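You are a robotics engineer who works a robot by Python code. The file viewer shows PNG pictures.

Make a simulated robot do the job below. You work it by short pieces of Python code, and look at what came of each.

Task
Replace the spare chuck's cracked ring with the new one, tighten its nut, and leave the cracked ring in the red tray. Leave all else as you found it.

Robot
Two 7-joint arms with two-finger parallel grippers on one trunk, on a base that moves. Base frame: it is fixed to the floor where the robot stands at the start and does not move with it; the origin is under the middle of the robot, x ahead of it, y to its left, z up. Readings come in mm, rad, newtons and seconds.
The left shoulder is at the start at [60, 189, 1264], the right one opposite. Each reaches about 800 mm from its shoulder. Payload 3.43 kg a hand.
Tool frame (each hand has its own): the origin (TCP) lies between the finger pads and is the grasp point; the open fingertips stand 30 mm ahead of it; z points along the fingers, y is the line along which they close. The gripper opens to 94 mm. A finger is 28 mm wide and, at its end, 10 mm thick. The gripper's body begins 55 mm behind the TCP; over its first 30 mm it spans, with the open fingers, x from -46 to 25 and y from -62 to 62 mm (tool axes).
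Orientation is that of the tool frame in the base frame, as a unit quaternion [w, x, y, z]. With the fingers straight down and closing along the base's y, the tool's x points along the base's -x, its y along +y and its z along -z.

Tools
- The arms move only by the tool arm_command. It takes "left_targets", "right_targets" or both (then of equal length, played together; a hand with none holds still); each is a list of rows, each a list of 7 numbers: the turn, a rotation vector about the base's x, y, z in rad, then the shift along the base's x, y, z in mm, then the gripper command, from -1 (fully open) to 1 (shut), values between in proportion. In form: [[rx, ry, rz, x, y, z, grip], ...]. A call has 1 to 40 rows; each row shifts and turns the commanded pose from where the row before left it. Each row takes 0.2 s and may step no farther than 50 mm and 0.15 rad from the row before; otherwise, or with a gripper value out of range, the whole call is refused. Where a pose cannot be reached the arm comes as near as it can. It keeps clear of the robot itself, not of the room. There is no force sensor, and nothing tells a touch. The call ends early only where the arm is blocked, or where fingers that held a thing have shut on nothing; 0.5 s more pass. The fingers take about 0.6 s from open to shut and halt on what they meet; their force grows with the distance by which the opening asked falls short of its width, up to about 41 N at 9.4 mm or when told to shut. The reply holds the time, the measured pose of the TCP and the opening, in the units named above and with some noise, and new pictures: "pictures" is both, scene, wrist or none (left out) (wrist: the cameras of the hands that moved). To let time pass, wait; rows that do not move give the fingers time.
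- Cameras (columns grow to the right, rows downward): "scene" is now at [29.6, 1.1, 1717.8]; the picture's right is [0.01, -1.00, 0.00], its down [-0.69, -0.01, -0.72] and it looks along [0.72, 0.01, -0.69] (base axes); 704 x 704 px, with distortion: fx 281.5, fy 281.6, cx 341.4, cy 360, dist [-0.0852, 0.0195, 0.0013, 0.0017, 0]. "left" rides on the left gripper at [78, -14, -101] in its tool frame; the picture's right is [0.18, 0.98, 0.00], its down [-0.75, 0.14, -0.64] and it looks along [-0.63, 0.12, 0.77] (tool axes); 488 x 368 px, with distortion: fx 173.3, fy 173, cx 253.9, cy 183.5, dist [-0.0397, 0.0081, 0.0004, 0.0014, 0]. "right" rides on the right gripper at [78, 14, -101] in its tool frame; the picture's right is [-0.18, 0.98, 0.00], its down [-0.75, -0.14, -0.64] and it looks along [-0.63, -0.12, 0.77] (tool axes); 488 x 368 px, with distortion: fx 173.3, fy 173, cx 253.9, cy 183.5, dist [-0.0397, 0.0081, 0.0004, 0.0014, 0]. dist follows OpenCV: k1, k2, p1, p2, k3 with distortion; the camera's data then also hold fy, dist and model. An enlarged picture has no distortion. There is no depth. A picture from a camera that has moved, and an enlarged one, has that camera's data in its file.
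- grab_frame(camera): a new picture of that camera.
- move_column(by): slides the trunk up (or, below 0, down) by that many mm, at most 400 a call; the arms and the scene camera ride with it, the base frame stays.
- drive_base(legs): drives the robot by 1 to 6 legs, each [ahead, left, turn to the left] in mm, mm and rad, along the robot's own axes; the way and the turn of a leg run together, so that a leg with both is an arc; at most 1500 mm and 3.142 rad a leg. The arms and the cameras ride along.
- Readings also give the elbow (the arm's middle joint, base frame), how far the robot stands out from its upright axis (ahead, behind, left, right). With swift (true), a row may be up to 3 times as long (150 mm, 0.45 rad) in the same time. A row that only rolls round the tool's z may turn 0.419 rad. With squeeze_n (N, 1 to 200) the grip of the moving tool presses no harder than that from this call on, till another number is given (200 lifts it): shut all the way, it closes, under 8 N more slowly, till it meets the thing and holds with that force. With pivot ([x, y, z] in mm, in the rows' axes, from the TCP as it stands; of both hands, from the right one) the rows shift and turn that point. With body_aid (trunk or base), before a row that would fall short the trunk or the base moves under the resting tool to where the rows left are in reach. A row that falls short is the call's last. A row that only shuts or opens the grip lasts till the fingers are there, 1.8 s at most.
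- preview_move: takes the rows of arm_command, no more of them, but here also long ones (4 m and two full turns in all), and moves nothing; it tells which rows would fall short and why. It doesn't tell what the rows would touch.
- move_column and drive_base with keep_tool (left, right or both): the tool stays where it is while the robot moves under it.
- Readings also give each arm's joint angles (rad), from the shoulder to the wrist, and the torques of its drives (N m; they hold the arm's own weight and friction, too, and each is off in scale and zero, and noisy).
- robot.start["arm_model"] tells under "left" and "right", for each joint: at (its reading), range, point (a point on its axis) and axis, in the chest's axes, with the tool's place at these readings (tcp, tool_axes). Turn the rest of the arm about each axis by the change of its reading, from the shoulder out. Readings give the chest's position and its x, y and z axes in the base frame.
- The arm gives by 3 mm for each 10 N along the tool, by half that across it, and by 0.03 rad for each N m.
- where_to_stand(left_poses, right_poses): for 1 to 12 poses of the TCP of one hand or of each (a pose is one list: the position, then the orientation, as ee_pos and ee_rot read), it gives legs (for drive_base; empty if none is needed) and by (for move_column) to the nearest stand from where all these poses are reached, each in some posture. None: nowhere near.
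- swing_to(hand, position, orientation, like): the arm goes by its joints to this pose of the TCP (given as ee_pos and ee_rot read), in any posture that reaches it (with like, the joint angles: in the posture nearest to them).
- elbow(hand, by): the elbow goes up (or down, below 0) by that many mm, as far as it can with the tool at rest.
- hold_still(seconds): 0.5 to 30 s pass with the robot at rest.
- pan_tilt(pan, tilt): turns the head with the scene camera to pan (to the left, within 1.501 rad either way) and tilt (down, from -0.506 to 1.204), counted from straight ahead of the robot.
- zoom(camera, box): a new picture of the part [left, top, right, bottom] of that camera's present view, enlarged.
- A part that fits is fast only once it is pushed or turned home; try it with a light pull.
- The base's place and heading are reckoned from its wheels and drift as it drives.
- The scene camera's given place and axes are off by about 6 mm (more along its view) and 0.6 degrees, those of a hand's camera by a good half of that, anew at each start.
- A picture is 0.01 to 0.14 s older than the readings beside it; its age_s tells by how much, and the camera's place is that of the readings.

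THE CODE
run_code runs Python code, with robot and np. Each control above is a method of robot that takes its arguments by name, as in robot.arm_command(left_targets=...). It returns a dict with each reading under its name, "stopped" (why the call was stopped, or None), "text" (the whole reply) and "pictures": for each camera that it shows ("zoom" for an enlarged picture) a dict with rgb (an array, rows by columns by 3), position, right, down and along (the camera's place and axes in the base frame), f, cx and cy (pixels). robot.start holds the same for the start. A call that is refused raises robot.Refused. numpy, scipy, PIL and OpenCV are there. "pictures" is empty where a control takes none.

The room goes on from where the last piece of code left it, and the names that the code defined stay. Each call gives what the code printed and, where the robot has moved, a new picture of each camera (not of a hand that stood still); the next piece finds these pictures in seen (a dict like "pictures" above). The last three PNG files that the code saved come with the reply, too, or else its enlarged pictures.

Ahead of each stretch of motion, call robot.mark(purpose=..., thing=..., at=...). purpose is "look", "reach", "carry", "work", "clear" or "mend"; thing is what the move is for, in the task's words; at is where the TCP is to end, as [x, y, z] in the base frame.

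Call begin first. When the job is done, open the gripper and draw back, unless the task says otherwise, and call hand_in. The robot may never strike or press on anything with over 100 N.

Request:
begin()

```text
The code runs in /workdir/runs/start0.
clock: 0.0
left_ee_pos: [509.1, 276.5, 1045.8]
left_ee_rot: [-0.002, 0.0, 1.0, 0.0]
left_finger_gap: 94.1
left_joint angles: [0.194, 0.712, 0.298, 1.445, 0.0, 0.686, -0.194]
left_joint torques: [0.73, -13.97, -8.0, -3.94, 0.06, 0.04, 0.04]
left_elbow: [312.0, 238.2, 1441.7]
right_ee_pos: [368.0, -187.4, 1148.5]
right_ee_rot: [0.0, 0.001, 1.0, 0.0]
right_finger_gap: 94.0
right_joint angles: [-0.003, 0.061, 0.419, 2.005, 0.002, 0.654, 0.002]
right_joint torques: [-0.7, -8.73, -6.6, -4.17, -0.08, 0.02, -0.01]
right_elbow: [175.2, -190.8, 1546.2]
trunk travel left (down, up): [-836.0, 154.0]
robot x, y, heading: [0.6, -1.9, -0.0]
stands out: [557.0, 230.0, 339.0, 254.0]
chest position: [0.7, 0.2, 1263.4]
chest axes: [[1.0, 0.0, -0.0017], [0.0, 1.0, -0.0003], [0.0017, 0.0003, 1.0]]
head pan, tilt: [0.007, 0.761]
at 0 s; pictures: scene, right, left
```

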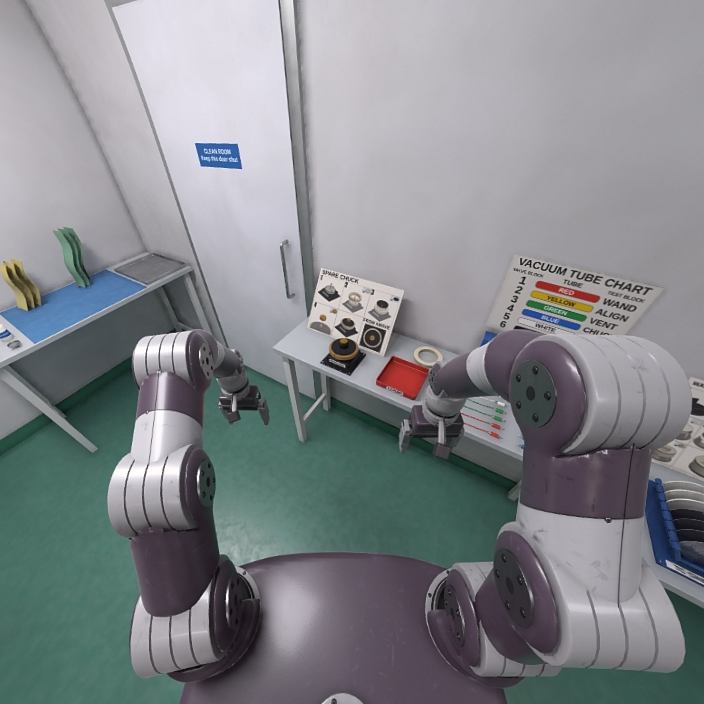

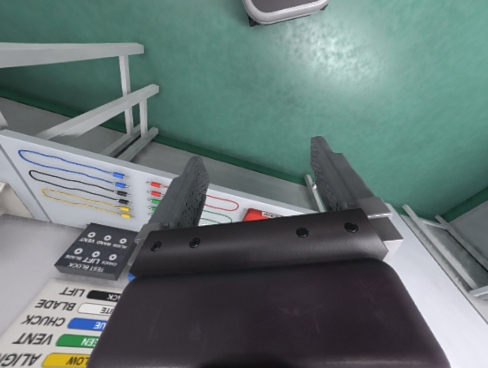

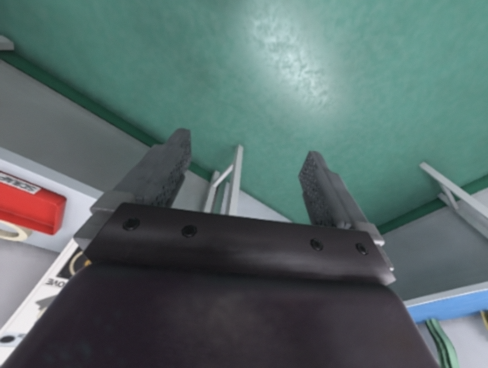

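```python
from PIL import Image
import cv2
def Z(cam,box,name):
    r=robot.zoom(camera=cam,box=box)
    p=r['pictures']['zoom']
    Image.fromarray(p['rgb']).save(name)
    return p
z1=Z('scene',[295,255,415,375],'z1.png')
z2=Z('scene',[310,310,450,420],'z2.png')
print({k:v for k,v in z1.items() if k!='rgb'}, z1['rgb'].shape)
print(robot.start.keys())
print(robot.start['arm_model'])
print({k:v for k,v in robot.start['pictures']['scene'].items() if k!='rgb'})
```

```text
{'position': array([2.9600e+01, 1.1000e+00, 1.7178e+03]), 'right': array([ 7.8e-03, -1.0e+00,  3.0e-04]), 'down': array([-0.6905, -0.0055, -0.7233]), 'along': array([ 0.7233,  0.0054, -0.6905]), 'f': 1624.1, 'cx': 272.5, 'cy': 616.9, 'age_s': 0.038} (704, 704, 3)
dict_keys(['stopped', 'text', 'clock', 'left_ee_pos', 'left_ee_rot', 'left_finger_gap', 'left_joint angles', 'left_joint torques', 'left_elbow', 'right_ee_pos', 'right_ee_rot', 'right_finger_gap', 'right_joint angles', 'right_joint torques', 'right_elbow', 'trunk travel left (down, up)', 'robot x, y, heading', 'stands out', 'chest position', 'chest axes', 'head pan, tilt', 'pictures', 'arm_model'])
{'left': {'at': [0.19373, 0.71262, 0.29758, 1.44513, 0.00017, 0.68539, -0.19391], 'range': [[-2.25147, 2.25147], [-0.31416, 2.70526], [-0.45379, 1.65806], [0.03491, 2.56563], [-2.86234, 2.86234], [-2.00713, 0.95993], [-3.00197, 3.00197]], 'point': [[58.0, 188.5, -99.4], [57.9, 188.5, 0.6], [159.5, 208.4, 120.9], [309.5, 237.8, 176.1], [389.7, 253.6, 131.3], [504.3, 276.0, -10.8], [504.5, 276.1, -80.8]], 'axis': [[-0.0017, -0.0003, 1.0], [-0.1924, 0.9813, -0.0001], [-0.1924, 0.9813, -0.0001], [-0.1924, 0.9813, -0.0001], [-0.6231, -0.1221, 0.7726], [-0.1926, 0.9813, -0.0002], [-0.0025, -0.0003, 1.0]], 'slides': [False, False, False, False, False, False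, False], 'tcp': [504.8, 276.1, -215.8], 'tool_axes': [[-1.0, 0.0001, -0.0025], [0.0001, 1.0, 0.0003], [0.0025, 0.0003, -1.0]]}, 'right': {'at': [-0.00332, 0.06161, 0.41923, 2.00451, 0.0014, 0.6552, 0.00175], 'range': [[-2.25147, 2.25147], [-0.31416, 2.70526], [-0.45379, 1.65806], [0.03491, 2.56563], [-2.86234, 2.86234], [-2.00713, 0.95993], [-3.00197, 3.00197]], 'point': [[58.0, -189.1, -99.5], [57.9, -189.2, 0.5], [67.4, -189.2, 158.9], [171.3, -188.9, 283.8], [251.7, -188.6, 236.5], [364.2, -188.2, 91.0], [364.3, -188.1, 21.0]], 'axis': [[0.0017, 0.0003, -1.0], [-0.0034, 1.0, 0.0003], [-0.0034, 1.0, 0.0003], [-0.0034, 1.0, 0.0003], [0.6114, 0.0023, -0.7913], [-0.0023, 1.0, 0.0011], [0.0026, 0.0011, -1.0]], 'slides': [False, False, False, False, False, False, False], 'tcp': [364.7, -187.9, -114.0], 'tool_axes': [[-1.0, -0.0006, -0.0026], [-0.0006, 1.0, 0.0011], [0.0026, 0.0011, -1.0]]}}
{'position': array([2.9600e+01, 1.1000e+00, 1.7178e+03]), 'right': array([ 7.8e-03, -1.0e+00,  3.0e-04]), 'down': array([-0.6905, -0.0055, -0.7233]), 'along': array([ 0.7233,  0.0054, -0.6905]), 'f': 281.5, 'cx': 341.4, 'cy': 360.0, 'fy': 281.6, 'dist': array([-0.0852,  0.0195,  0.0013,  0.0017,  0.    ]), 'model': 'radial', 'age_s': 0.038}
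at 0 s; pictures: z1.png, z2.png
```

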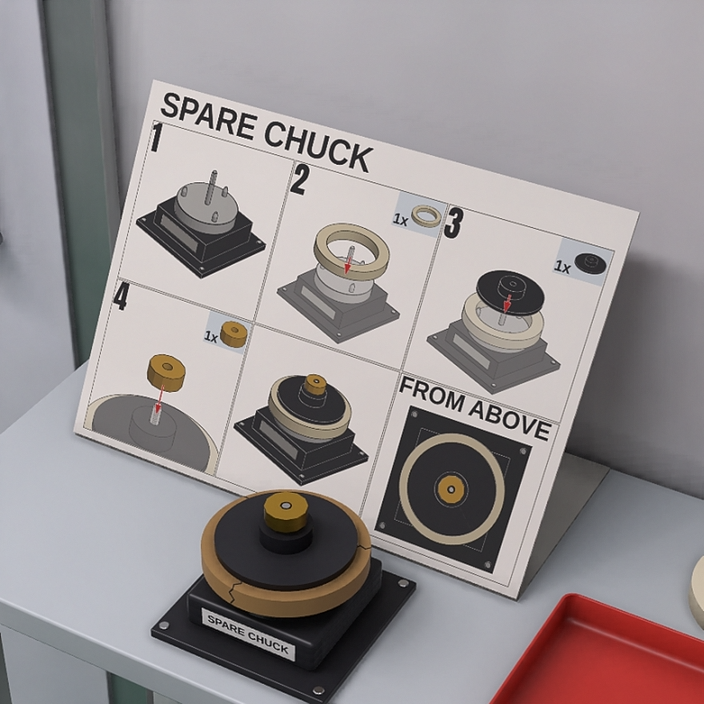

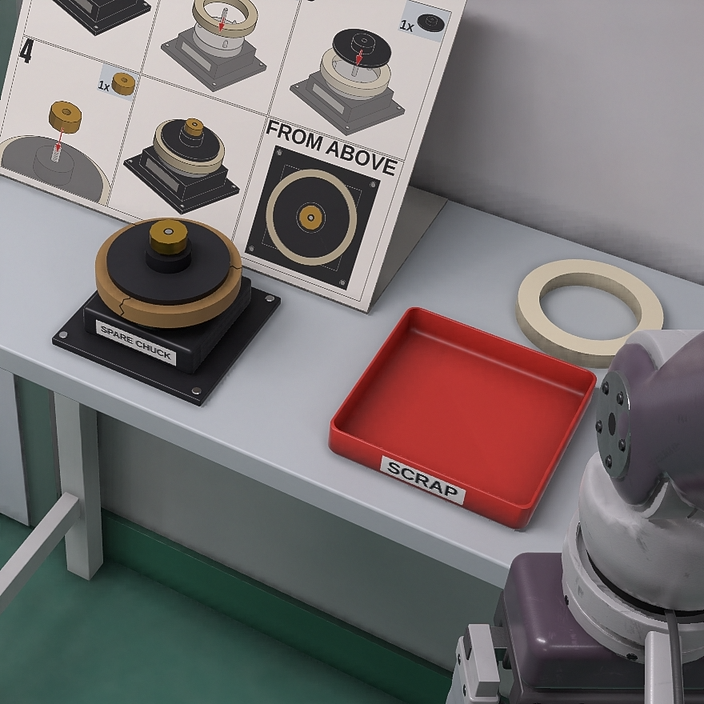

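```python
z3=Z('scene',[310,265,370,325],'z1.png')
z4=Z('scene',[350,280,410,340],'z2.png')
z5=Z('scene',[312,320,372,380],'z3.png')
```

```text
at 0 s; pictures: z1.png, z2.png, z3.png
```

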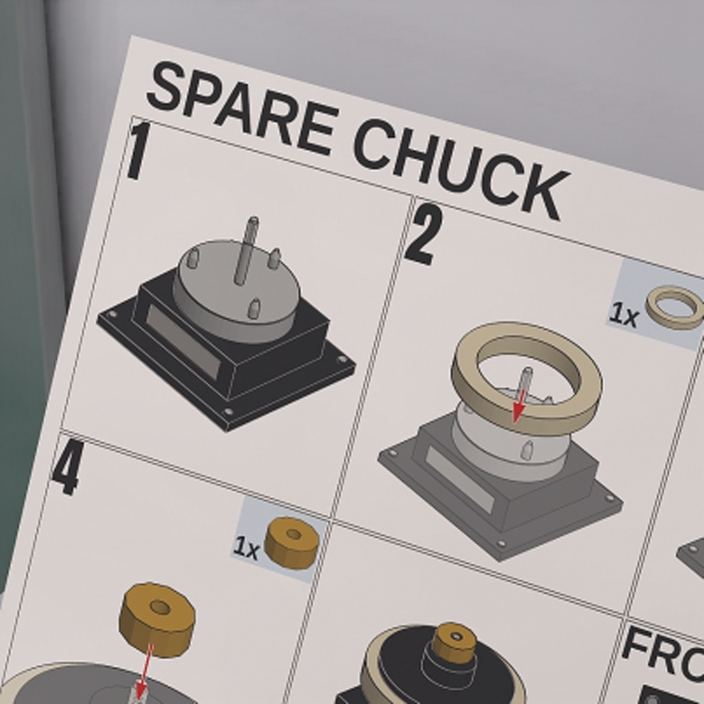

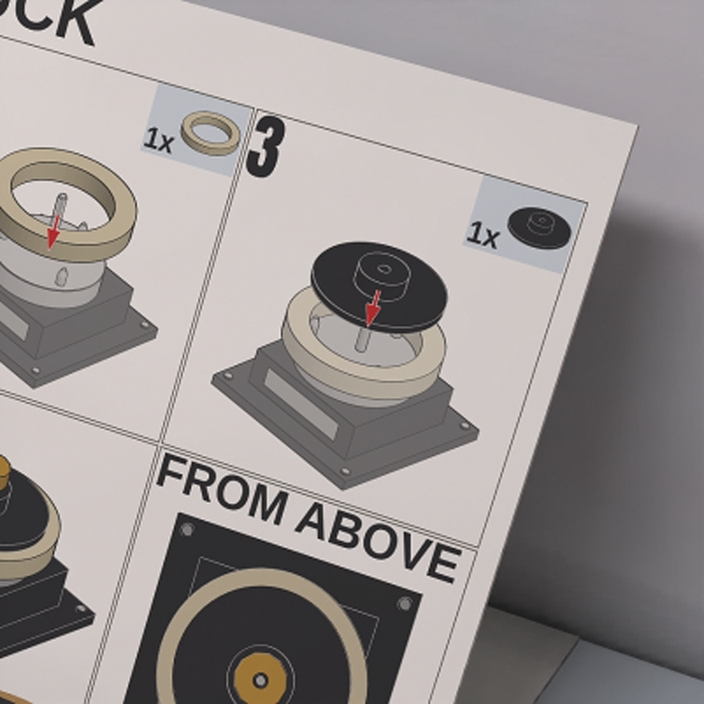

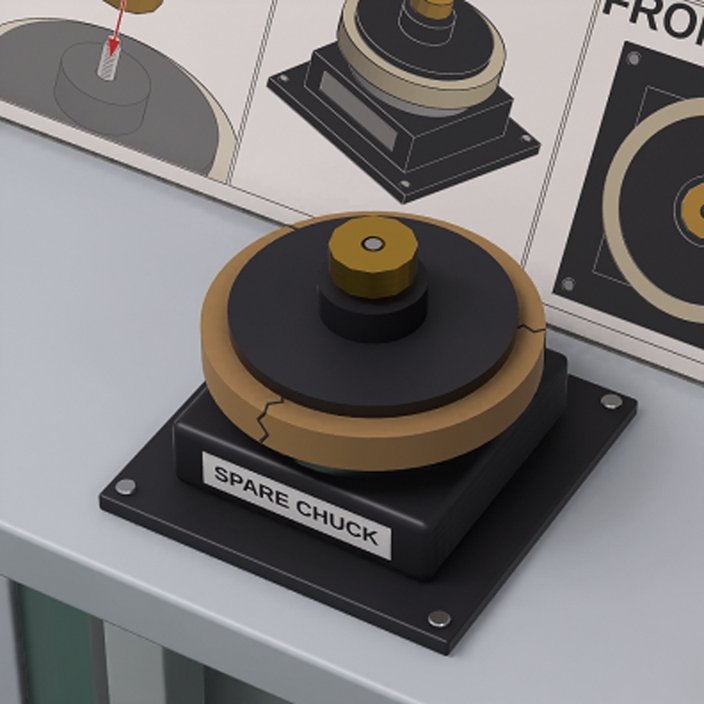

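```python
from scipy.spatial.transform import Rotation as Rot
np.set_printoptions(precision=2,suppress=True)
def ray(p,u,v):
    if 'dist' in p and p['dist'] is not None:
        K=np.array([[p['f'],0,p['cx']],[0,p.get('fy',p['f']),p['cy']],[0,0,1]])
        x,y=cv2.undistortPointsIter(np.array([[[u,v]]],float),K,np.array(p['dist'],float),None,None,(cv2.TERM_CRITERIA_COUNT|cv2.TERM_CRITERIA_EPS,100,1e-9))[0,0]
    else:
        x=(u-p['cx'])/p['f'];y=(v-p['cy'])/p['f']
    d=x*np.array(p['right'])+y*np.array(p['down'])+np.array(p['along'])
    return np.array(p['position'],float),d/np.linalg.norm(d)
def onz(p,u,v,z):
    o,d=ray(p,u,v);return o+d*(z-o[2])/d[2]
def proj(p,X):
    X=np.atleast_2d(np.array(X,float))-np.array(p['position'])
    c=np.stack([X@p['right'],X@p['down'],X@p['along']],1)
    x=c[:,0]/c[:,2];y=c[:,1]/c[:,2]
    if 'dist' in p and p['dist'] is not None:
        k1,k2,p1,p2,k3=p['dist'];r2=x*x+y*y;k=1+k1*r2+k2*r2*r2+k3*r2**3
        x,y=x*k+2*p1*x*y+p2*(r2+2*x*x),y*k+p1*(r2+2*y*y)+2*p2*x*y
    return np.stack([p['cx']+p['f']*x,p['cy']+p.get('fy',p['f'])*y],1)
def tri(*obs):
    A=np.zeros((3,3));b=np.zeros(3);rs=[ray(*o) for o in obs]
    for o,d in rs:
        M=np.eye(3)-np.outer(d,d);A+=M;b+=M@o
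    X=np.linalg.solve(A,b)
    return X,[float(np.linalg.norm(np.cross(X-o,d))) for o,d in rs]
S0=robot.start['pictures']['scene'];R0=robot.start['pictures']['right'];L0=robot.start['pictures']['left']
print('leg foot',onz(S0,302,442,0), onz(S0,326,410,0), onz(S0,514,500,0))
for z in (700,750,800,850,900):
    print(z,onz(S0,274,347,z),onz(S0,522,455,z),onz(z2,0,350,z),onz(z2,505,566,z),onz(z2,445,198,z),onz(z2,704,287,z))
za=Z('left',[0,150,120,270],'z1.png')
zb=Z('right',[200,160,320,260],'z2.png')
zc=Z('scene',[260,320,400,460],'z3.png')
```

```text
leg foot [1017.98  277.24    0.  ] [1287.62  125.51    0.  ] [  624.51 -1027.61    -0.  ]
700 [1197.1   383.22  700.  ] [ 554.52 -714.04  700.  ] [1060.23  171.2   700.  ] [ 789.19 -304.53  700.  ] [1316.71 -325.41  700.  ] [1163.81 -584.9   700.  ]
750 [1139.75  364.45  750.  ] [ 528.74 -678.91  750.  ] [1009.6   162.84  750.  ] [ 751.87 -289.52  750.  ] [1253.48 -309.37  750.  ] [1108.09 -556.11  750.  ]
800 [1082.39  345.68  800.  ] [ 502.95 -643.78  800.  ] [958.97 154.49 800.  ] [ 714.56 -274.5   800.  ] [1190.25 -293.33  800.  ] [1052.38 -527.32  800.  ]
850 [1025.04  326.91  850.  ] [ 477.16 -608.65  850.  ] [908.34 146.13 850.  ] [ 677.24 -259.49  850.  ] [1127.02 -277.29  850.  ] [ 996.66 -498.54  850.  ]
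900 [967.68 308.14 900.  ] [ 451.37 -573.52  900.  ] [857.71 137.77 900.  ] [ 639.93 -244.48  900.  ] [1063.79 -261.25  900.  ] [ 940.94 -469.75  900.  ]
at 0 s; pictures: z1.png, z2.png, z3.png
```

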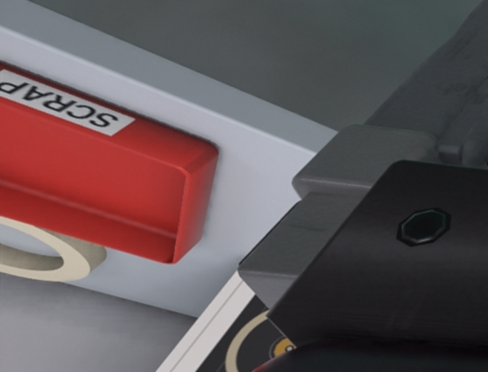

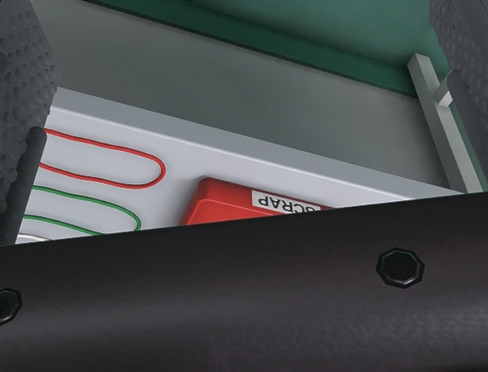

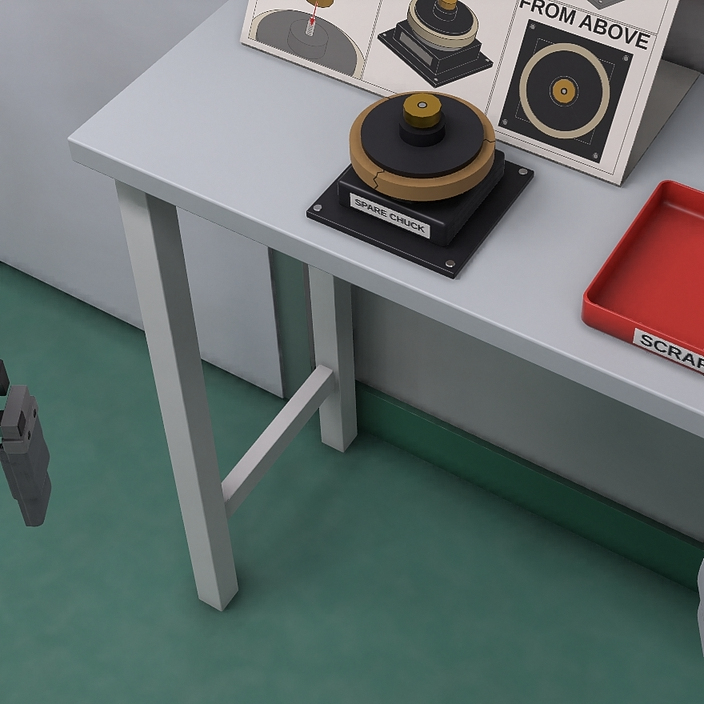

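```python
print(tri((z2,331,423),(za,188,170)))
print(tri((z2,412,308),(za,175,263)))
print(tri((z2,528,510),(zb,197,197)))
print(tri((z2,331,450),(za,217,145)))
print(tri((z2,524,529),(zb,203,178)))
f=onz(zc,221,611,0);print(f)
for z in (750,800,850): print(z,onz(zc,149,198,z))
```

```text
(array([ 792.17, -133.39,  884.61]), [0.23562902979979083, 0.23562902979974476])
(array([ 931.93, -215.42,  883.62]), [1.7255464437827859, 1.7255464437829158])
(array([ 685.57, -267.77,  906.96]), [0.34038247923326137, 0.3403824792334677])
(array([ 790.76, -135.18,  856.58]), [2.3628441928617674, 2.3628441928617967])
(array([ 670.55, -261.29,  902.12]), [2.2189899121768573, 2.2189899121769883])
[1015.39  266.84    0.  ]
750 [1044.59  272.24  750.  ]
800 [992.15 258.23 800.  ]
850 [939.71 244.23 850.  ]
at 0 s; pictures: none, as the robot has not moved
```

```python
H=850
c=[onz(z5,*uv,H+6) for uv in [(99,495),(447,643),(638,399)]]
print(c,np.linalg.norm(c[0]-c[1]),np.linalg.norm(c[1]-c[2]))
C=(c[0]+c[2])/2;print('centre',C)
o,d=ray(z5,373,243);t=((C-o)[:2]@d[:2])/(d[:2]@d[:2]);top=o+t*d;print('nut top',top)
def diam(p,a,b,z): 
    A=onz(p,*a,z);B=onz(p,*b,z);return np.linalg.norm(A-B),(A+B)/2
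print('nut',diam(z5,(328,244),(418,244),top[2]))
print('hub',diam(z5,(318,285),(428,285),top[2]-18))
print('plate',diam(z5,(228,305),(518,305),top[2]-38))
print('ring',diam(z5,(201,318),(546,318),top[2]-43))
print('new ring',diam(z2,(518,297),(663,312),H+18),diam(z2,(540,299),(640,309),H+18))
print('tray',[onz(z2,*uv,884) for uv in [(331,423),(412,308),(598,375),(528,510)]])
print('card',[onz(z1,*uv,H) for uv in [(74,434),(517,599),(610,468)]])
th=-0.518;n=np.array([np.cos(th),np.sin(th),0]);l=np.array([-np.sin(th),np.cos(th),0])
```

```text
[array([917.59, 100.41, 856.  ]), array([842.27, -29.32, 856.  ]), array([ 972.73, -105.28,  856.  ])] 150.01263440142952 150.9661283541029
centre [945.16  -2.43 856.  ]
nut top [945.16  -1.96 956.7 ]
nut (np.float64(32.458509968325956), array([944.6 ,  -1.96, 956.7 ]))
hub (np.float64(40.0470070566702), array([942.96,  -2.07, 938.7 ]))
plate (np.float64(107.56166398096259), array([954.99,  -2.17, 918.7 ]))
ring (np.float64(128.20246166458497), array([953.4 ,  -2.39, 913.7 ]))
new ring (np.float64(126.89467939284361), array([ 952.39, -379.79,  868.  ])) (np.float64(87.57960720235131), array([ 953.02, -379.68,  868.  ]))
tray [array([ 792.42, -133.52,  884.  ]), array([ 929.17, -215.66,  884.  ]), array([ 848.31, -360.48,  884.  ]), array([ 704.31, -275.74,  884.  ])]
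card [array([1169.57,  183.81,  850.  ]), array([ 960.47, -183.38,  850.  ]), array([1125.57, -279.63,  850.  ])]
at 0 s; pictures: none, as the robot has not moved
```

```python
def onplane(p,u,v,nv,c):
    o,d=ray(p,u,v);return o+d*(c-o@nv)/(d@nv)
for uv,lc in (((640,212),316),((153,79),739)):
    X=onplane(z1,*uv,l,lc);print(X,X@n-717)
for z in (0,100,200): print(onz(R0,285,22,z))
for z in (1200,1300,1400): print(onz(S0,341,553,z))
P=n*(717-325)+l*(466-110);print(P)
a=-th/2;leg=np.array([[np.cos(a),-np.sin(a)],[np.sin(a),np.cos(a)]])@P[:2]*a/np.sin(a);print(leg)
```

```text
[1092.6  -258.97 1113.43] 360.4949061522202
[1301.09  109.08 1115.12] 359.39092232733674
[234.62   6.09   0.  ]
[239.19  -8.26 100.  ]
[243.76 -22.61 200.  ]
[ 129.66    2.76 1200.  ]
[ 110.34    2.44 1300.  ]
[  91.01    2.12 1400.  ]
[516.85 115.2    0.  ]
[475.4  246.48]
at 0 s; pictures: none, as the robot has not moved
```

```python
Rz=lambda a:Rot.from_rotvec([0,0,a]).as_matrix()
robot.mark(purpose='reach',thing="spare chuck",at=list(P+Rz(th)@np.array([509,276,1046])))
r=robot.drive_base(legs=[[475.4,246.5,th]])
print(r['text'])
```

```text
clock: 3.6
left_ee_pos: [1103.8, 77.0, 1045.8]
left_ee_rot: [-0.001, 0.267, 0.964, 0.0]
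left_finger_gap: 94.1
left_joint angles: [0.194, 0.716, 0.297, 1.443, 0.0, 0.688, -0.194]
left_joint torques: [0.91, -14.62, -7.84, -3.72, 0.07, 0.0, 0.01]
left_elbow: [912.9, 145.6, 1438.7]
right_ee_pos: [746.3, -247.8, 1147.6]
right_ee_rot: [-0.002, 0.267, 0.964, 0.001]
right_finger_gap: 94.0
right_joint angles: [-0.005, 0.063, 0.419, 2.002, 0.002, 0.658, 0.003]
right_joint torques: [-0.89, -9.06, -6.73, -4.33, -0.09, -0.01, 0.01]
right_elbow: [574.2, -149.7, 1546.6]
trunk travel left (down, up): [-836.0, 154.0]
robot x, y, heading: [520.8, 103.6, -0.541]
stands out: [558.0, 253.0, 339.0, 265.0]
chest position: [527.8, 100.9, 1263.7]
chest axes: [[0.8567, -0.5157, -0.0026], [0.5157, 0.8567, -0.0004], [0.0024, -0.0009, 1.0]]
head pan, tilt: [0.007, 0.761]
at 4 s; pictures: scene, right, left
```

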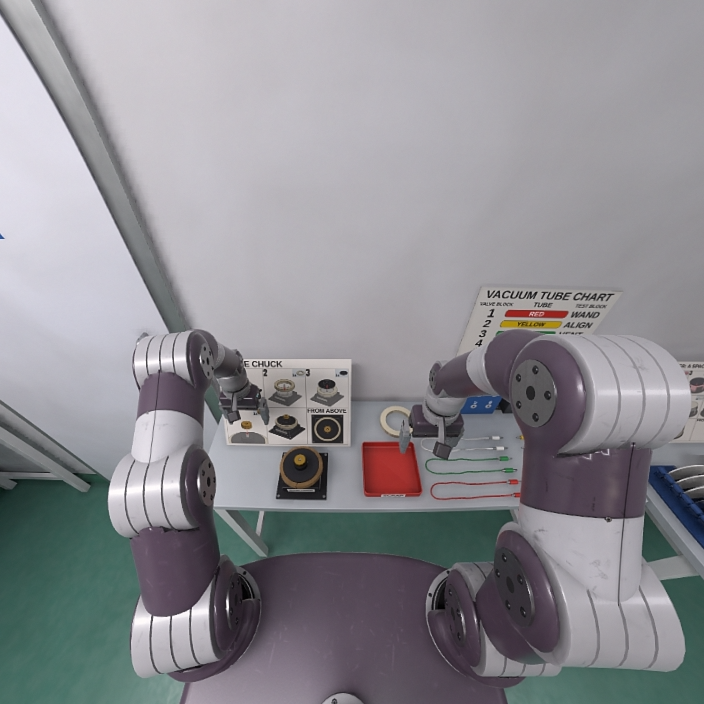

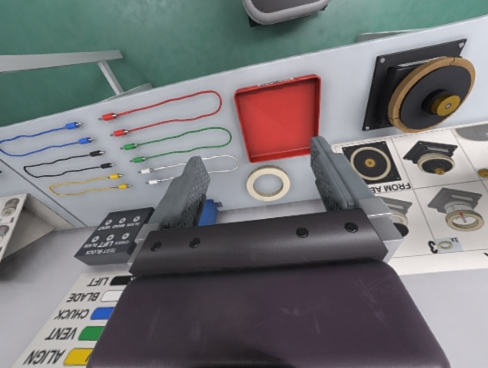

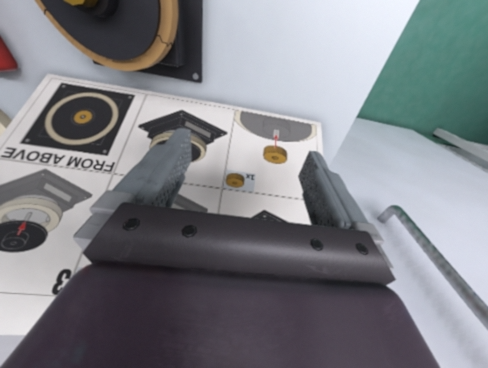

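```python
st=r
S1,R1,L1=seen['scene'],seen['right'],seen['left']
a1=Z('scene',[268,440,336,508],'z1.png')
a2=Z('right',[352,30,488,140],'z2.png')
a3=Z('left',[20,0,220,150],'z3.png')
```

```text
at 4 s; pictures: z1.png, z2.png, z3.png
```

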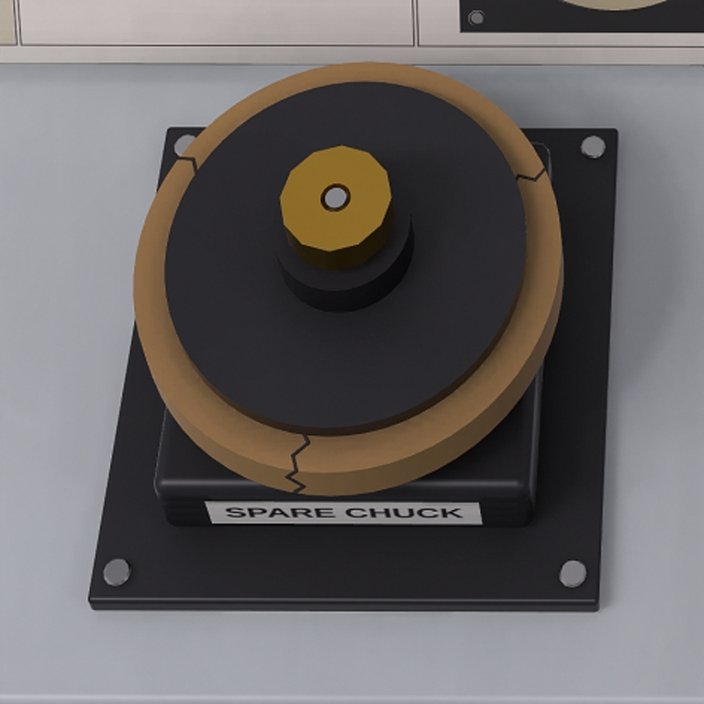

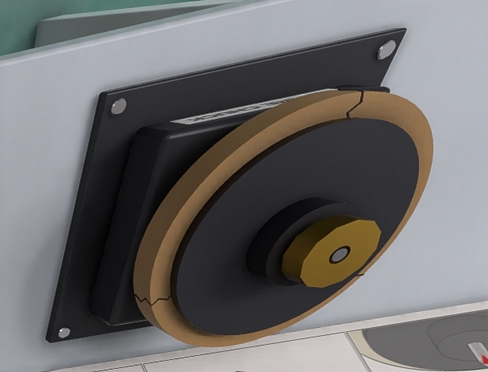

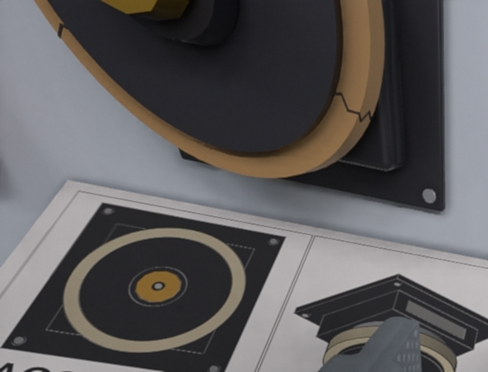

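```python
print('stud',tri((a1,336,197.5),(a2,340,254)))
print('FL',tri((a1,117,572),(a2,387,49)))
print('FR',tri((a1,572.5,573),(a2,119,106)))
print('BR',tri((a1,593,146),(a2,64,332)))
print('BL',tri((a1,186,146),(a3,429.5,196)))
print('crack front top',tri((a1,297,471),(a2,361,102)))
print('crack front bot',tri((a1,293,492),(a2,353,89)))
print('crack right top',tri((a1,545,170),(a2,156,304),(a3,59,37)))
print('crack left top',tri((a1,178,158),(a3,359,121)))
print('card corner',tri((a1,476,17),(a3,273,241)))
for p in (a1,a2,a3): print(p['position'],p['f'])
```

```text
stud (array([948.11,  -6.42, 957.61]), [6.745763975059962, 6.745763975059847])
FL (array([926.65,  87.53, 857.24]), [7.926605009438284, 7.926605009438268])
FR (array([857.32, -28.64, 856.75]), [7.670114726062412, 7.670114726062701])
BR (array([968.5 , -98.25, 864.41]), [6.40473154539597, 6.40473154539595])
BL (array([1034.8 ,   16.78,  860.8 ]), [4.143706903033423, 4.1437069030334035])
crack front top (array([901.84,  32.45, 919.45]), [9.739748358712491, 9.739748358712621])
crack front bot (array([899.74,  35.72, 910.93]), [8.824658450705073, 8.82465845070497])
crack right top (array([939.53, -69.16, 927.69]), [7.389469698834635, 6.09376298782776, 1.3878379093742526])
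crack left top (array([998.5 ,  24.27, 922.21]), [5.18171640753582, 5.181716407535811])
card corner (array([1020.72,  -83.04,  875.92]), [3.531868907065579, 3.531868907065591])
[ 552.4   87.7 1717.8] 2764.6
[ 686.8 -195.8 1250.6] 552.5
[1030.2  104.3 1145.7] 395.9
at 4 s; pictures: none, as the robot has not moved
```

```python
O=np.array([520.8,103.6,0]);HD=-0.541;RW=Rz(HD)
W=lambda X:(np.array(X,float)-O)@RW
B=lambda w:RW@np.array(w,float)+O
D0=np.diag([-1.,1,-1])
def Rq(q): return Rot.from_quat([q[1],q[2],q[3],q[0]]).as_matrix()
def Rt(psi): return RW@Rz(psi)@D0
def pose(r,h):
    R=RW.T@Rq(r[h+'_ee_rot'])@D0
    return W(r[h+'_ee_pos']),np.arctan2(R[1,0],R[0,0]),R[:2,2]
def show(r,hs=('left','right')):
    for h in hs:
        p,psi,t=pose(r,h)
        print(h,p,'psi %.3f'%psi,'tilt(mrad)',t*1000,'gap',r[h+'_finger_gap'],'q',np.array(r[h+'_joint angles']),'tau',np.array(r[h+'_joint torques']))
    print('stopped',r['stopped'],'t',r['clock'],'chest',r['chest position'])
show(st)
vs=[(342,146),(371,153),(388,174),(391,202),(380,229),(357,247),(329,252),(301,244),(284,223),(280,196),(291,169),(314,151)]
V=np.array([W(onz(a1,*v,957)) for v in vs]);c=V.mean(0);print(c,np.linalg.norm(V-c,axis=1),np.degrees(np.arctan2(*(V-c)[:,[1,0]].T))%30)
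print('stud by scene',W(onz(a1,336,197.5,957)),'by right',W(onz(a2,340,254,957)))
for nm,uv in dict(FL=(117,572),FR=(572.5,573),BR=(593,146),BL=(186,146)).items(): print(nm,W(onz(a1,*uv,858)))
for nm,uv in dict(FL=(387,49),FR=(119,106),BR=(64,332)).items(): print(nm,W(onz(a2,*uv,858)))
print('BL left',W(onz(a3,429.5,196,858)))
f1=Z('left',[130,110,230,185],'z1.png')
f2=Z('left',[270,130,370,205],'z2.png')
f3=Z('scene',[205,365,285,445],'z3.png')
```

```text
left [ 513.44  277.44 1045.8 ] psi 0.001 tilt(mrad) [1.93 0.53] gap 94.1 q [ 0.19  0.72  0.3   1.44  0.    0.69 -0.19] tau [  0.91 -14.62  -7.84  -3.72   0.07   0.     0.01]
right [ 374.27 -185.09 1147.6 ] psi 0.001 tilt(mrad) [ 4.39 -0.86] gap 94.0 q [-0.01  0.06  0.42  2.    0.    0.66  0.  ] tau [-0.89 -9.06 -6.73 -4.33 -0.09 -0.01  0.01]
stopped None t 3.6 chest [527.8, 100.9, 1263.7]
[415.43 125.11 957.  ] [16.24 16.59 16.28 16.16 16.56 16.52 16.11 16.12 15.92 16.25 16.71 16.69] [ 0.07 28.21 27.87 26.55 26.44 28.09 29.8  28.82 28.29 27.78 27.58 28.89]
stud by scene [415.72 125.06 957.  ] by right [430.63 129.81 957.  ]
FL [347.71 192.52 858.  ]
FR [348.38  57.25 858.  ]
BR [483.84  57.67 858.  ]
BL [482.88 192.9  858.  ]
FL [363.64 199.23 858.  ]
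FR [363.58  63.23 858.  ]
BR [498.21  63.22 858.  ]
BL left [489.31 186.97 858.  ]
at 4 s; pictures: z1.png, z2.png, z3.png
```

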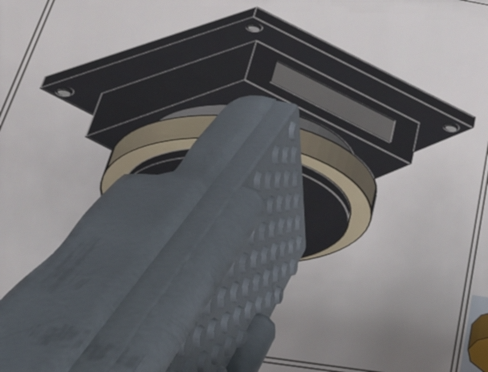

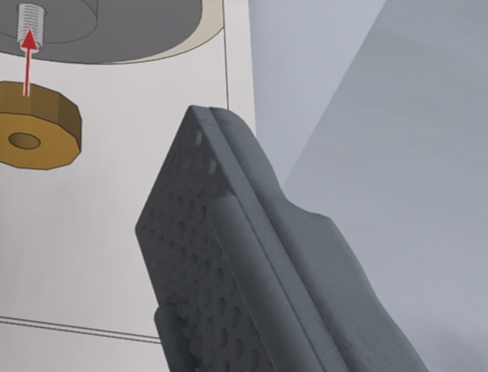

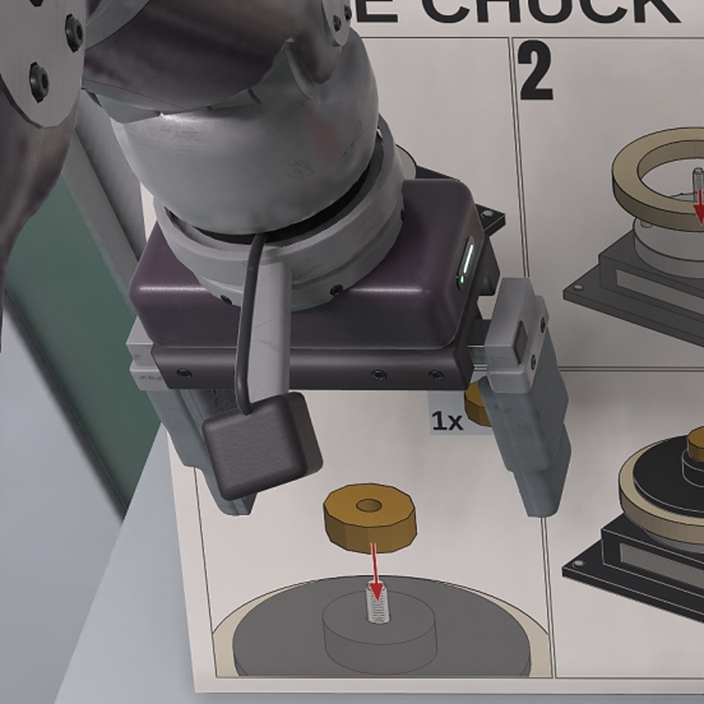

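```python
cmd={h:dict(p=pose(st,h)[0],R=Rq(st[h+'_ee_rot']),psi=pose(st,h)[1],g=-1.0) for h in ('left','right')}
G=lambda gap:float(np.clip(1-2*gap/94.,-1,1))
def plan(h,wps,step=35.,turn=0.14):
    """wps: list of (pos, psi, grip, nrows or None); returns rows and the end state"""
    c=dict(cmd[h]);rows=[]
    for p,psi,g,N in wps:
        p=c['p'] if p is None else np.array(p,float);psi=c['psi'] if psi is None else psi;g=c['g'] if g is None else g
        if N is None: N=max(1,int(np.ceil(np.linalg.norm(p-c['p'])/step)),int(np.ceil(abs(psi-c['psi'])/turn)))
        Rp=c['R']
        for i in range(1,N+1):
            Rn=Rt(c['psi']+(psi-c['psi'])*i/N)
            rows.append([*Rot.from_matrix(Rn@Rp.T).as_rotvec(),*(RW@(p-c['p'])/N),c['g']+(g-c['g'])*i/N]);Rp=Rn
        c=dict(p=p,R=Rp,psi=psi,g=g)
    return [[float(x) for x in r] for r in rows],c
def go(h,wps,step=35.,turn=0.14,**kw):
    global last
    rows,c=plan(h,wps,step,turn)
    r=robot.arm_command(**{h+'_targets':rows},**kw);cmd[h]=c;last=r
    print('cmd',c['p'],'%.3f'%c['psi']);show(r,[h]);return r
def mark(pu,thing,w): robot.mark(purpose=pu,thing=thing,at=[float(x) for x in B(w)])
mark('reach','nut',[423,123,973])
r=go('left',[([455,180,1040],-1.1,G(82),None)])
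st2=r
```

```text
cmd [ 455.  180. 1040.] -1.100
left [ 454.3   179.38 1041.7 ] psi -1.095 tilt(mrad) [-0.55 -1.92] gap 83.2 q [-0.03  0.52  0.42  1.7  -0.    0.5  -1.07] tau [  0.53 -12.04  -7.48  -3.43   0.06   0.11   0.09]
stopped None t 6.3 chest [527.5, 101.4, 1264.6]
at 6 s; pictures: scene, left
```

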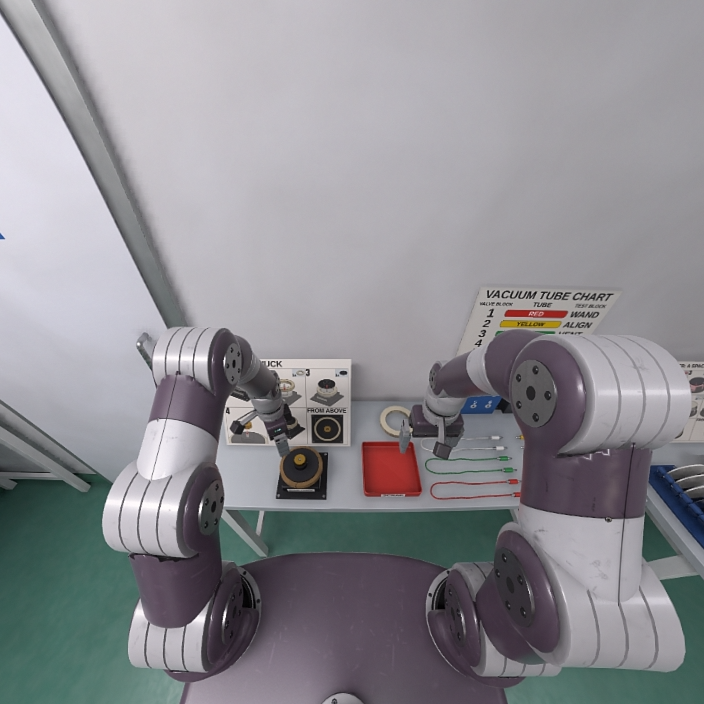

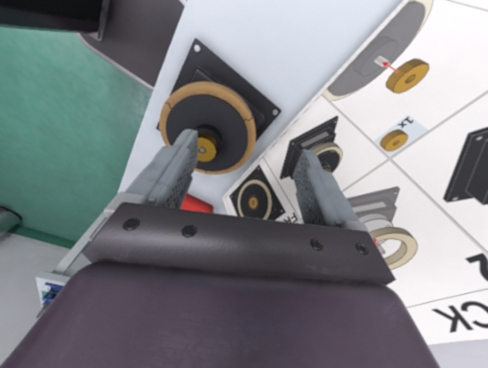

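```python
b1=Z('left',[150,30,300,143],'z1.png')
b2=Z('left',[170,115,300,213],'z2.png')
print(b1['position'],b2['position'],seen['left']['position'])
r=go('left',[([428,135,1028],-2.1,G(70),None)])
st3=r
```

```text
[ 992.7  102.9 1141.8] [ 992.7  102.9 1141.8] [ 992.7  102.9 1141.8]
cmd [ 428.  135. 1028.] -2.100
left [ 427.52  134.82 1027.8 ] psi -2.101 tilt(mrad) [ 7.09 -4.21] gap 71.5 q [-0.15  0.49  0.47  1.76 -0.01  0.42 -1.94] tau [  0.45 -11.22  -7.22  -3.15   0.12   0.02   0.08]
stopped None t 8.4 chest [527.3, 101.2, 1264.5]
at 8 s; pictures: scene, left, z1.png, z2.png
```

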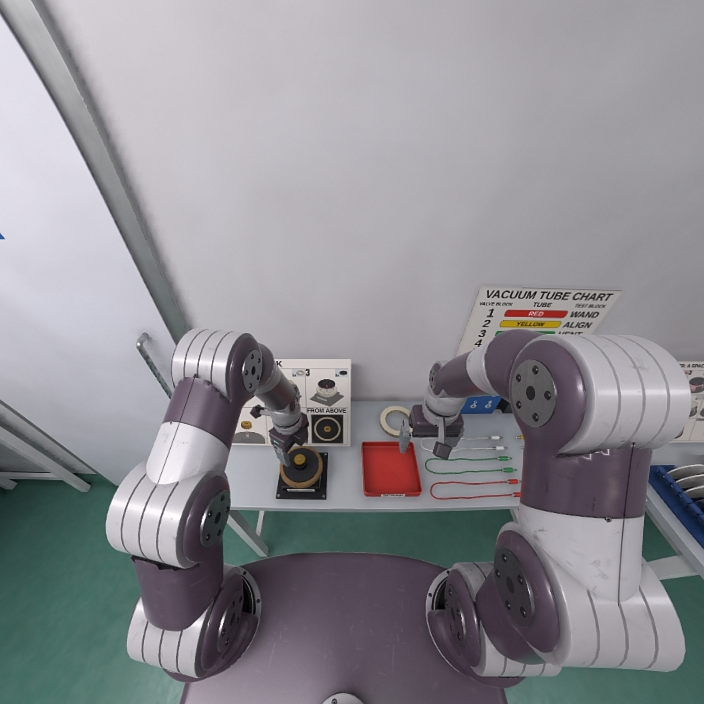

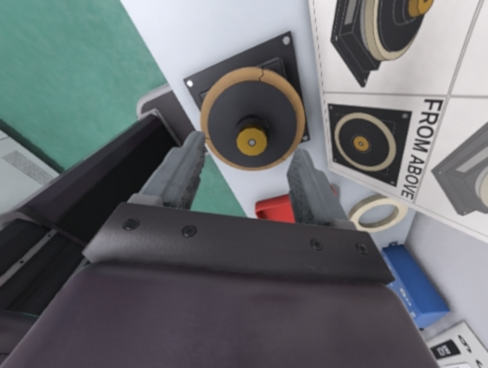

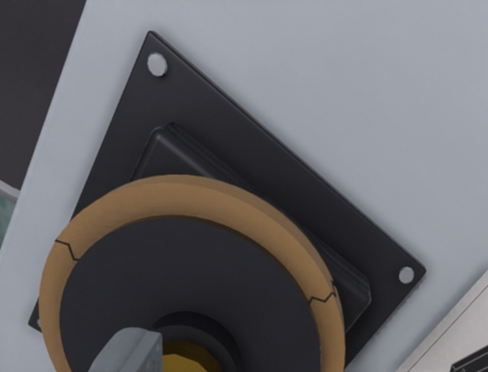

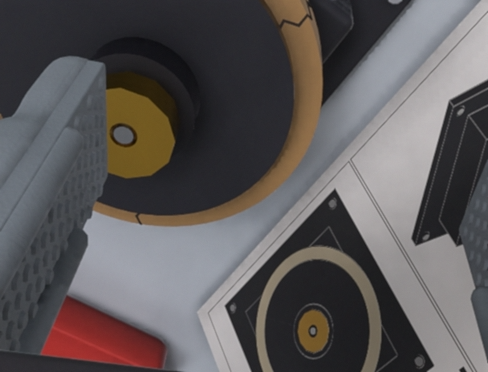

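```python
c1=Z('left',[165,25,335,153],'z1.png')
c2=Z('left',[205,105,299,176],'z2.png')
c3=Z('left',[295,95,425,193],'z3.png')
print(c1['position'],seen['left']['position'],st3['left_ee_pos'],st3['left_ee_rot'])
```

```text
[1017.5   48.2 1128. ] [1017.5   48.2 1128. ] [956.7, -1.0, 1027.8] [-0.004, 0.969, 0.247, -0.001]
at 8 s; pictures: z1.png, z2.png, z3.png
```

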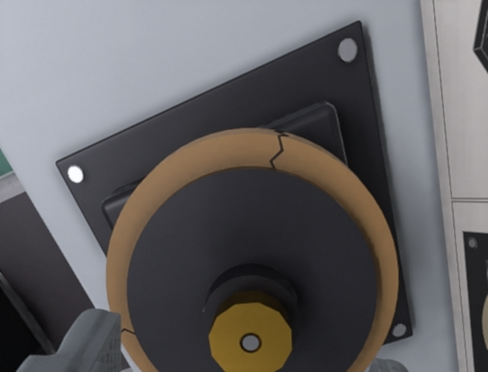

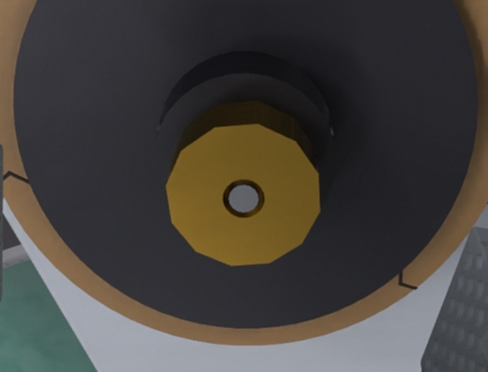

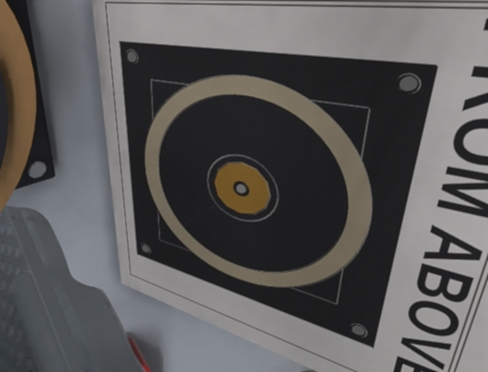

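```python
from scipy.optimize import least_squares
from scipy import ndimage as ndi
def blob(p,u,v,rad=22):
    g=p['rgb'][...,2].astype(float);u0,v0=int(round(u)),int(round(v))
    x0,y0=max(0,u0-rad),max(0,v0-rad);s=g[y0:v0+rad+1,x0:u0+rad+1]
    hi=g[v0-1:v0+2,u0-1:u0+2].mean();lo=np.percentile(s,25)
    lab,_=ndi.label(s>(hi*0.6+lo*0.4));m=lab==lab[v0-y0,u0-x0]
    yy,xx=np.nonzero(m);cu,cv=xx.mean()+x0,yy.mean()+y0
    if np.hypot(cu-u,cv-v)>2.5: print('blob off',u,v,cu,cv);return u,v
    return cu,cv
CAL={k:np.zeros(6) for k in ('scene','left','right')}
def fix(p,cam,e=None):
    e=CAL[cam] if e is None else e
    Rc=np.stack([p['right'],p['down'],p['along']],1);q=dict(p)
    q['position']=np.array(p['position'])+Rc@e[:3];R2=Rc@Rot.from_rotvec(e[3:]*1e-3).as_matrix()
    q['right'],q['down'],q['along']=R2.T;return q
OBS=[]
def add(cam,p,refine=True,**pts):
    for k,uv in pts.items(): OBS.append((cam,p,k,np.array(blob(p,*uv) if refine else uv,float)))
add('scene',a1,stud=(336,197.5),FL=(117,572),FR=(572.5,573),BR=(593,146),BLc=(476,17))
add('right',a2,stud=(340,254),FL=(387,49),FR=(119,106),BR=(64,332))
add('left',a3,BL=(429.5,196));add('left',a3,False,BRc=(108,211),BLc=(273,241),TRc=(18,341),Cc=(158,286))
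add('left',b1,FL=(156.5,64),BL=(406,275));add('left',b2,stud=(123,134));add('left',b2,False,BRc=(233,308),BLc=(333,203),TLc=(420,361),Cc=(313,331))
add('left',c1,FL=(75.5,174),BL=(347,49.5),BR=(398.5,330.5));add('left',c2,stud=(243.5,198.5));add('left',c3,False,BLc=(131.5,57),BRc=(146,248),TLc=(408,83),TRc=(358,329.5),Cc=(241,188.5))
def bundle(verbose=True):
    names=sorted({o[2] for o in OBS});names=[k for k in names if sum(o[2]==k for o in OBS)>1]
    X0=[tri(*[(o[1],*o[3]) for o in OBS if o[2]==k])[0] for k in names];cams=['scene','left','right']
    sig=np.array([4,4,6,7,7,7]+[2,2,3,4,4,4]*2,float);obs=[o for o in OBS if o[2] in names]
    def res(x,raw=False):
        out=[]
        for cam,p,k,uv in obs:
            q=fix(p,cam,x[6*cams.index(cam):][:6]);X=x[18+3*names.index(k):][:3]
            o,d=ray(q,*uv);e=(X-o)-d*((X-o)@d)
            out.append(e if raw else e/(0.25+0.0005*np.linalg.norm(X-o)))
        return out if raw else np.concatenate(out+[x[:18]/sig])
    s=least_squares(res,np.concatenate([np.zeros(18),np.ravel(X0)]),diff_step=None,x_scale=1.0)
    sd=np.sqrt(np.diag(np.linalg.inv(s.jac.T@s.jac)))
    for i,c in enumerate(cams): CAL[c]=s.x[6*i:6*i+6];print(c,CAL[c],'+-',sd[6*i:6*i+6])
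    PT={k:W(s.x[18+3*i:][:3]) for i,k in enumerate(names)}
    for i,k in enumerate(names): print(k,PT[k],'+-',sd[18+3*i:][:3])
    if verbose: print([(o[0][0],o[2],round(float(np.linalg.norm(e)),2)) for o,e in zip(obs,res(s.x,True))])
    return PT
PT=bundle()
```

```text
scene [ 0.82 -1.52  7.09  4.54  0.1   0.95] +- [3.21 3.19 3.76 3.49 3.64 4.56]
left [3.68 2.74 4.77 2.46 3.31 0.24] +- [0.73 1.31 1.54 2.29 2.87 2.46]
right [-3.89 -1.59 -2.93  1.24 -2.7  -7.1 ] +- [1.64 1.48 1.96 3.01 3.37 3.26]
BL [492.52 192.26 856.78] +- [0.39 0.63 2.94]
BLc [533.72  97.95 869.1 ] +- [0.58 1.   2.59]
BR [492.8   57.32 858.16] +- [0.61 0.76 2.5 ]
BRc [534.93   3.28 867.42] +- [0.91 3.18 4.07]
Cc [557.76  50.54 908.64] +- [0.71 2.76 3.57]
FL [356.85 191.79 858.68] +- [0.45 0.36 2.48]
FR [357.67  56.76 858.7 ] +- [1.14 0.86 3.02]
TLc [578.04 100.15 953.2 ] +- [1.29 3.36 4.  ]
TRc [581.01   4.84 949.76] +- [0.86 7.4  5.74]
stud [424.7  124.11 956.86] +- [0.47 0.49 2.08]
[('s', 'stud', 0.35), ('s', 'FL', 0.06), ('s', 'FR', 0.34), ('s', 'BR', 0.34), ('s', 'BLc', 0.23), ('r', 'stud', 0.13), ('r', 'FL', 0.4), ('r', 'FR', 0.16), ('r', 'BR', 0.54), ('l', 'BL', 0.1), ('l', 'BRc', 0.21), ('l', 'BLc', 0.25), ('l', 'TRc', 0.3), ('l', 'Cc', 0.31), ('l', 'FL', 0.65), ('l', 'BL', 0.12), ('l', 'stud', 0.42), ('l', 'BRc', 0.56), ('l', 'BLc', 0.1), ('l', 'TLc', 0.17), ('l', 'Cc', 0.48), ('l', 'FL', 0.42), ('l', 'BL', 0.08), ('l', 'BR', 0.3), ('l', 'stud', 0.33), ('l', 'BLc', 0.24), ('l', 'BRc', 0.32), ('l', 'TLc', 0.15), ('l', 'TRc', 0.26), ('l', 'Cc', 0.17)]
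at 8 s; pictures: none, as the robot has not moved
```

```python
r=go('left',[([424.8,124.3,1000],-2.911,G(54),None)])
st4=r
d1=Z('left',[150,10,370,176],'z1.png')
d2=Z('left',[190,100,310,190],'z2.png')
```

```text
cmd [ 424.8  124.3 1000. ] -2.911
left [ 422.79  122.88 1001.4 ] psi -2.912 tilt(mrad) [-1.85 -0.75] gap 53.6 q [-0.19  0.54  0.51  1.74 -0.01  0.35 -2.72] tau [  0.72 -12.25  -6.77  -2.45   0.1   -0.09   0.07]
stopped None t 10.0 chest [527.3, 101.2, 1264.6]
at 10 s; pictures: scene, left, z1.png, z2.png
```

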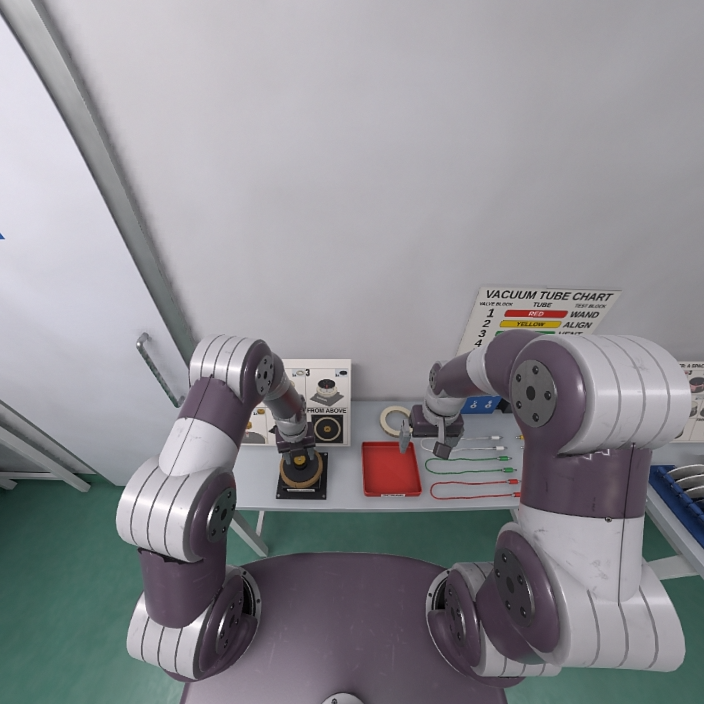

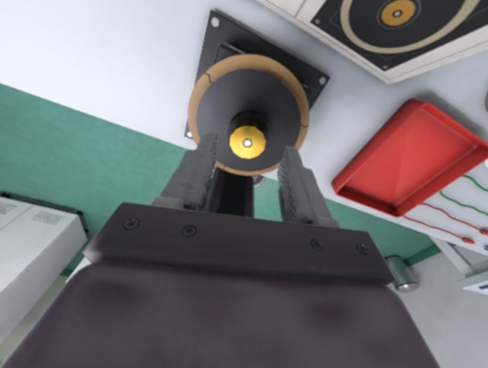

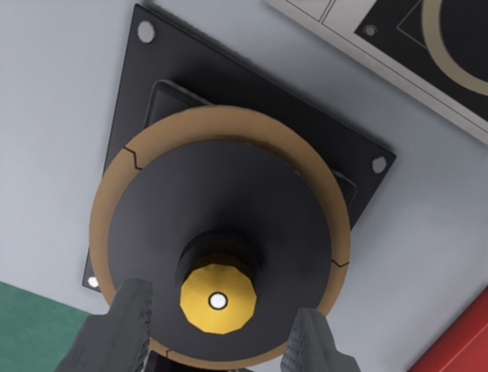

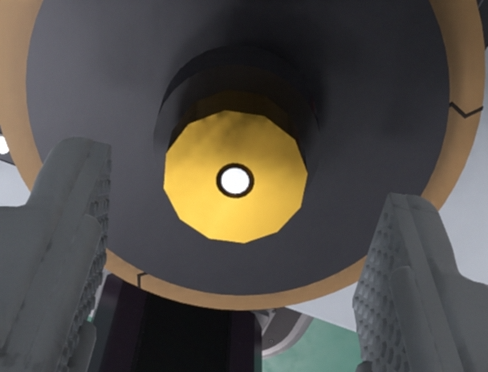

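```python
add('left',d1,BL=(146,31.5),BR=(379,164),FL=(93.5,282));add('left',d1,False,BLc=(370,30));add('left',d2,False,stud=(235,180.5))
PT=bundle(False)
def tool(r,h,X): return Rq(r[h+'_ee_rot']).T@(np.array(X)-np.array(r[h+'_ee_pos']))
def on_tool_plane(r,h,p,uv,ax,val):
    o,d=ray(fix(p,h),*uv);o=tool(r,h,o);d=Rq(r[h+'_ee_rot']).T@d
    return o+d*(val-o[ax])/d[ax]
for rr,p,uv,s in ((st,f1,(298,107),-1),(st,f1,(305,255),-1),(st,f2,(193,106),1),(st,f2,(136,230),1),(st4,d2,(111,145),-1),(st4,d2,(388,194),1),(st4,d2,(354,298),1)):
    print(on_tool_plane(rr,'left',p,uv,2,30),on_tool_plane(rr,'left',p,uv,1,s*rr['left_finger_gap']/2))
for i in range(3):
    g=robot.grab_frame(camera='left');print(g.keys(),g['pictures']['left']['position'],d1['position'])
e1=Z('scene',[268,435,336,503],'z1.png')
```

```text
scene [ 0.25 -1.29 11.54  4.83 -2.49  0.35] +- [3.16 3.18 3.57 3.5  3.51 4.41]
left [ 4.11  2.28  4.16  0.85  3.43 -2.54] +- [0.61 1.27 1.53 2.09 2.62 1.9 ]
right [-1.45 -1.5  -2.45  0.5   0.08 -5.57] +- [1.51 1.47 1.91 2.96 3.3  3.14]
BL [491.43 193.29 861.67] +- [0.26 0.31 2.22]
BLc [532.33 100.42 873.47] +- [0.42 0.6  2.28]
BR [492.4   59.54 861.58] +- [0.43 0.5  2.31]
BRc [534.57   5.41 869.98] +- [0.76 3.09 3.95]
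Cc [556.9   52.79 911.27] +- [0.57 2.66 3.46]
FL [357.68 192.53 862.25] +- [0.33 0.32 2.22]
FR [358.48  58.78 861.71] +- [1.05 0.77 2.88]
TLc [578.15 101.06 953.71] +- [1.2  3.26 3.92]
TRc [577.41  12.23 955.82] +- [0.68 6.84 5.36]
stud [425.03 125.74 959.22] +- [0.3  0.31 1.96]
[ 12.37 -47.81  30.  ] [ 13.6  -47.05  27.44]
[-16.33 -47.86  30.  ] [-14.43 -47.05  27.3 ]
[12.73 49.77 30.  ] [15.53 47.05 24.14]
[-14.88  49.49  30.  ] [-11.22  47.05  24.71]
[ 11.67 -28.07  30.  ] [ 16.01 -26.8   20.94]
[11.7  27.85 30.  ] [13.39 26.8  26.48]
[-14.86  28.18  30.  ] [-11.7   26.8   25.39]
dict_keys(['stopped', 'text', 'taken', 'pictures']) [1023.8  -17.9 1101.3] [1023.8  -17.9 1101.3]
dict_keys(['stopped', 'text', 'taken', 'pictures']) [1023.8  -17.9 1101.3] [1023.8  -17.9 1101.3]
dict_keys(['stopped', 'text', 'taken', 'pictures']) [1023.8  -17.9 1101.3] [1023.8  -17.9 1101.3]
at 10 s; pictures: z1.png
```

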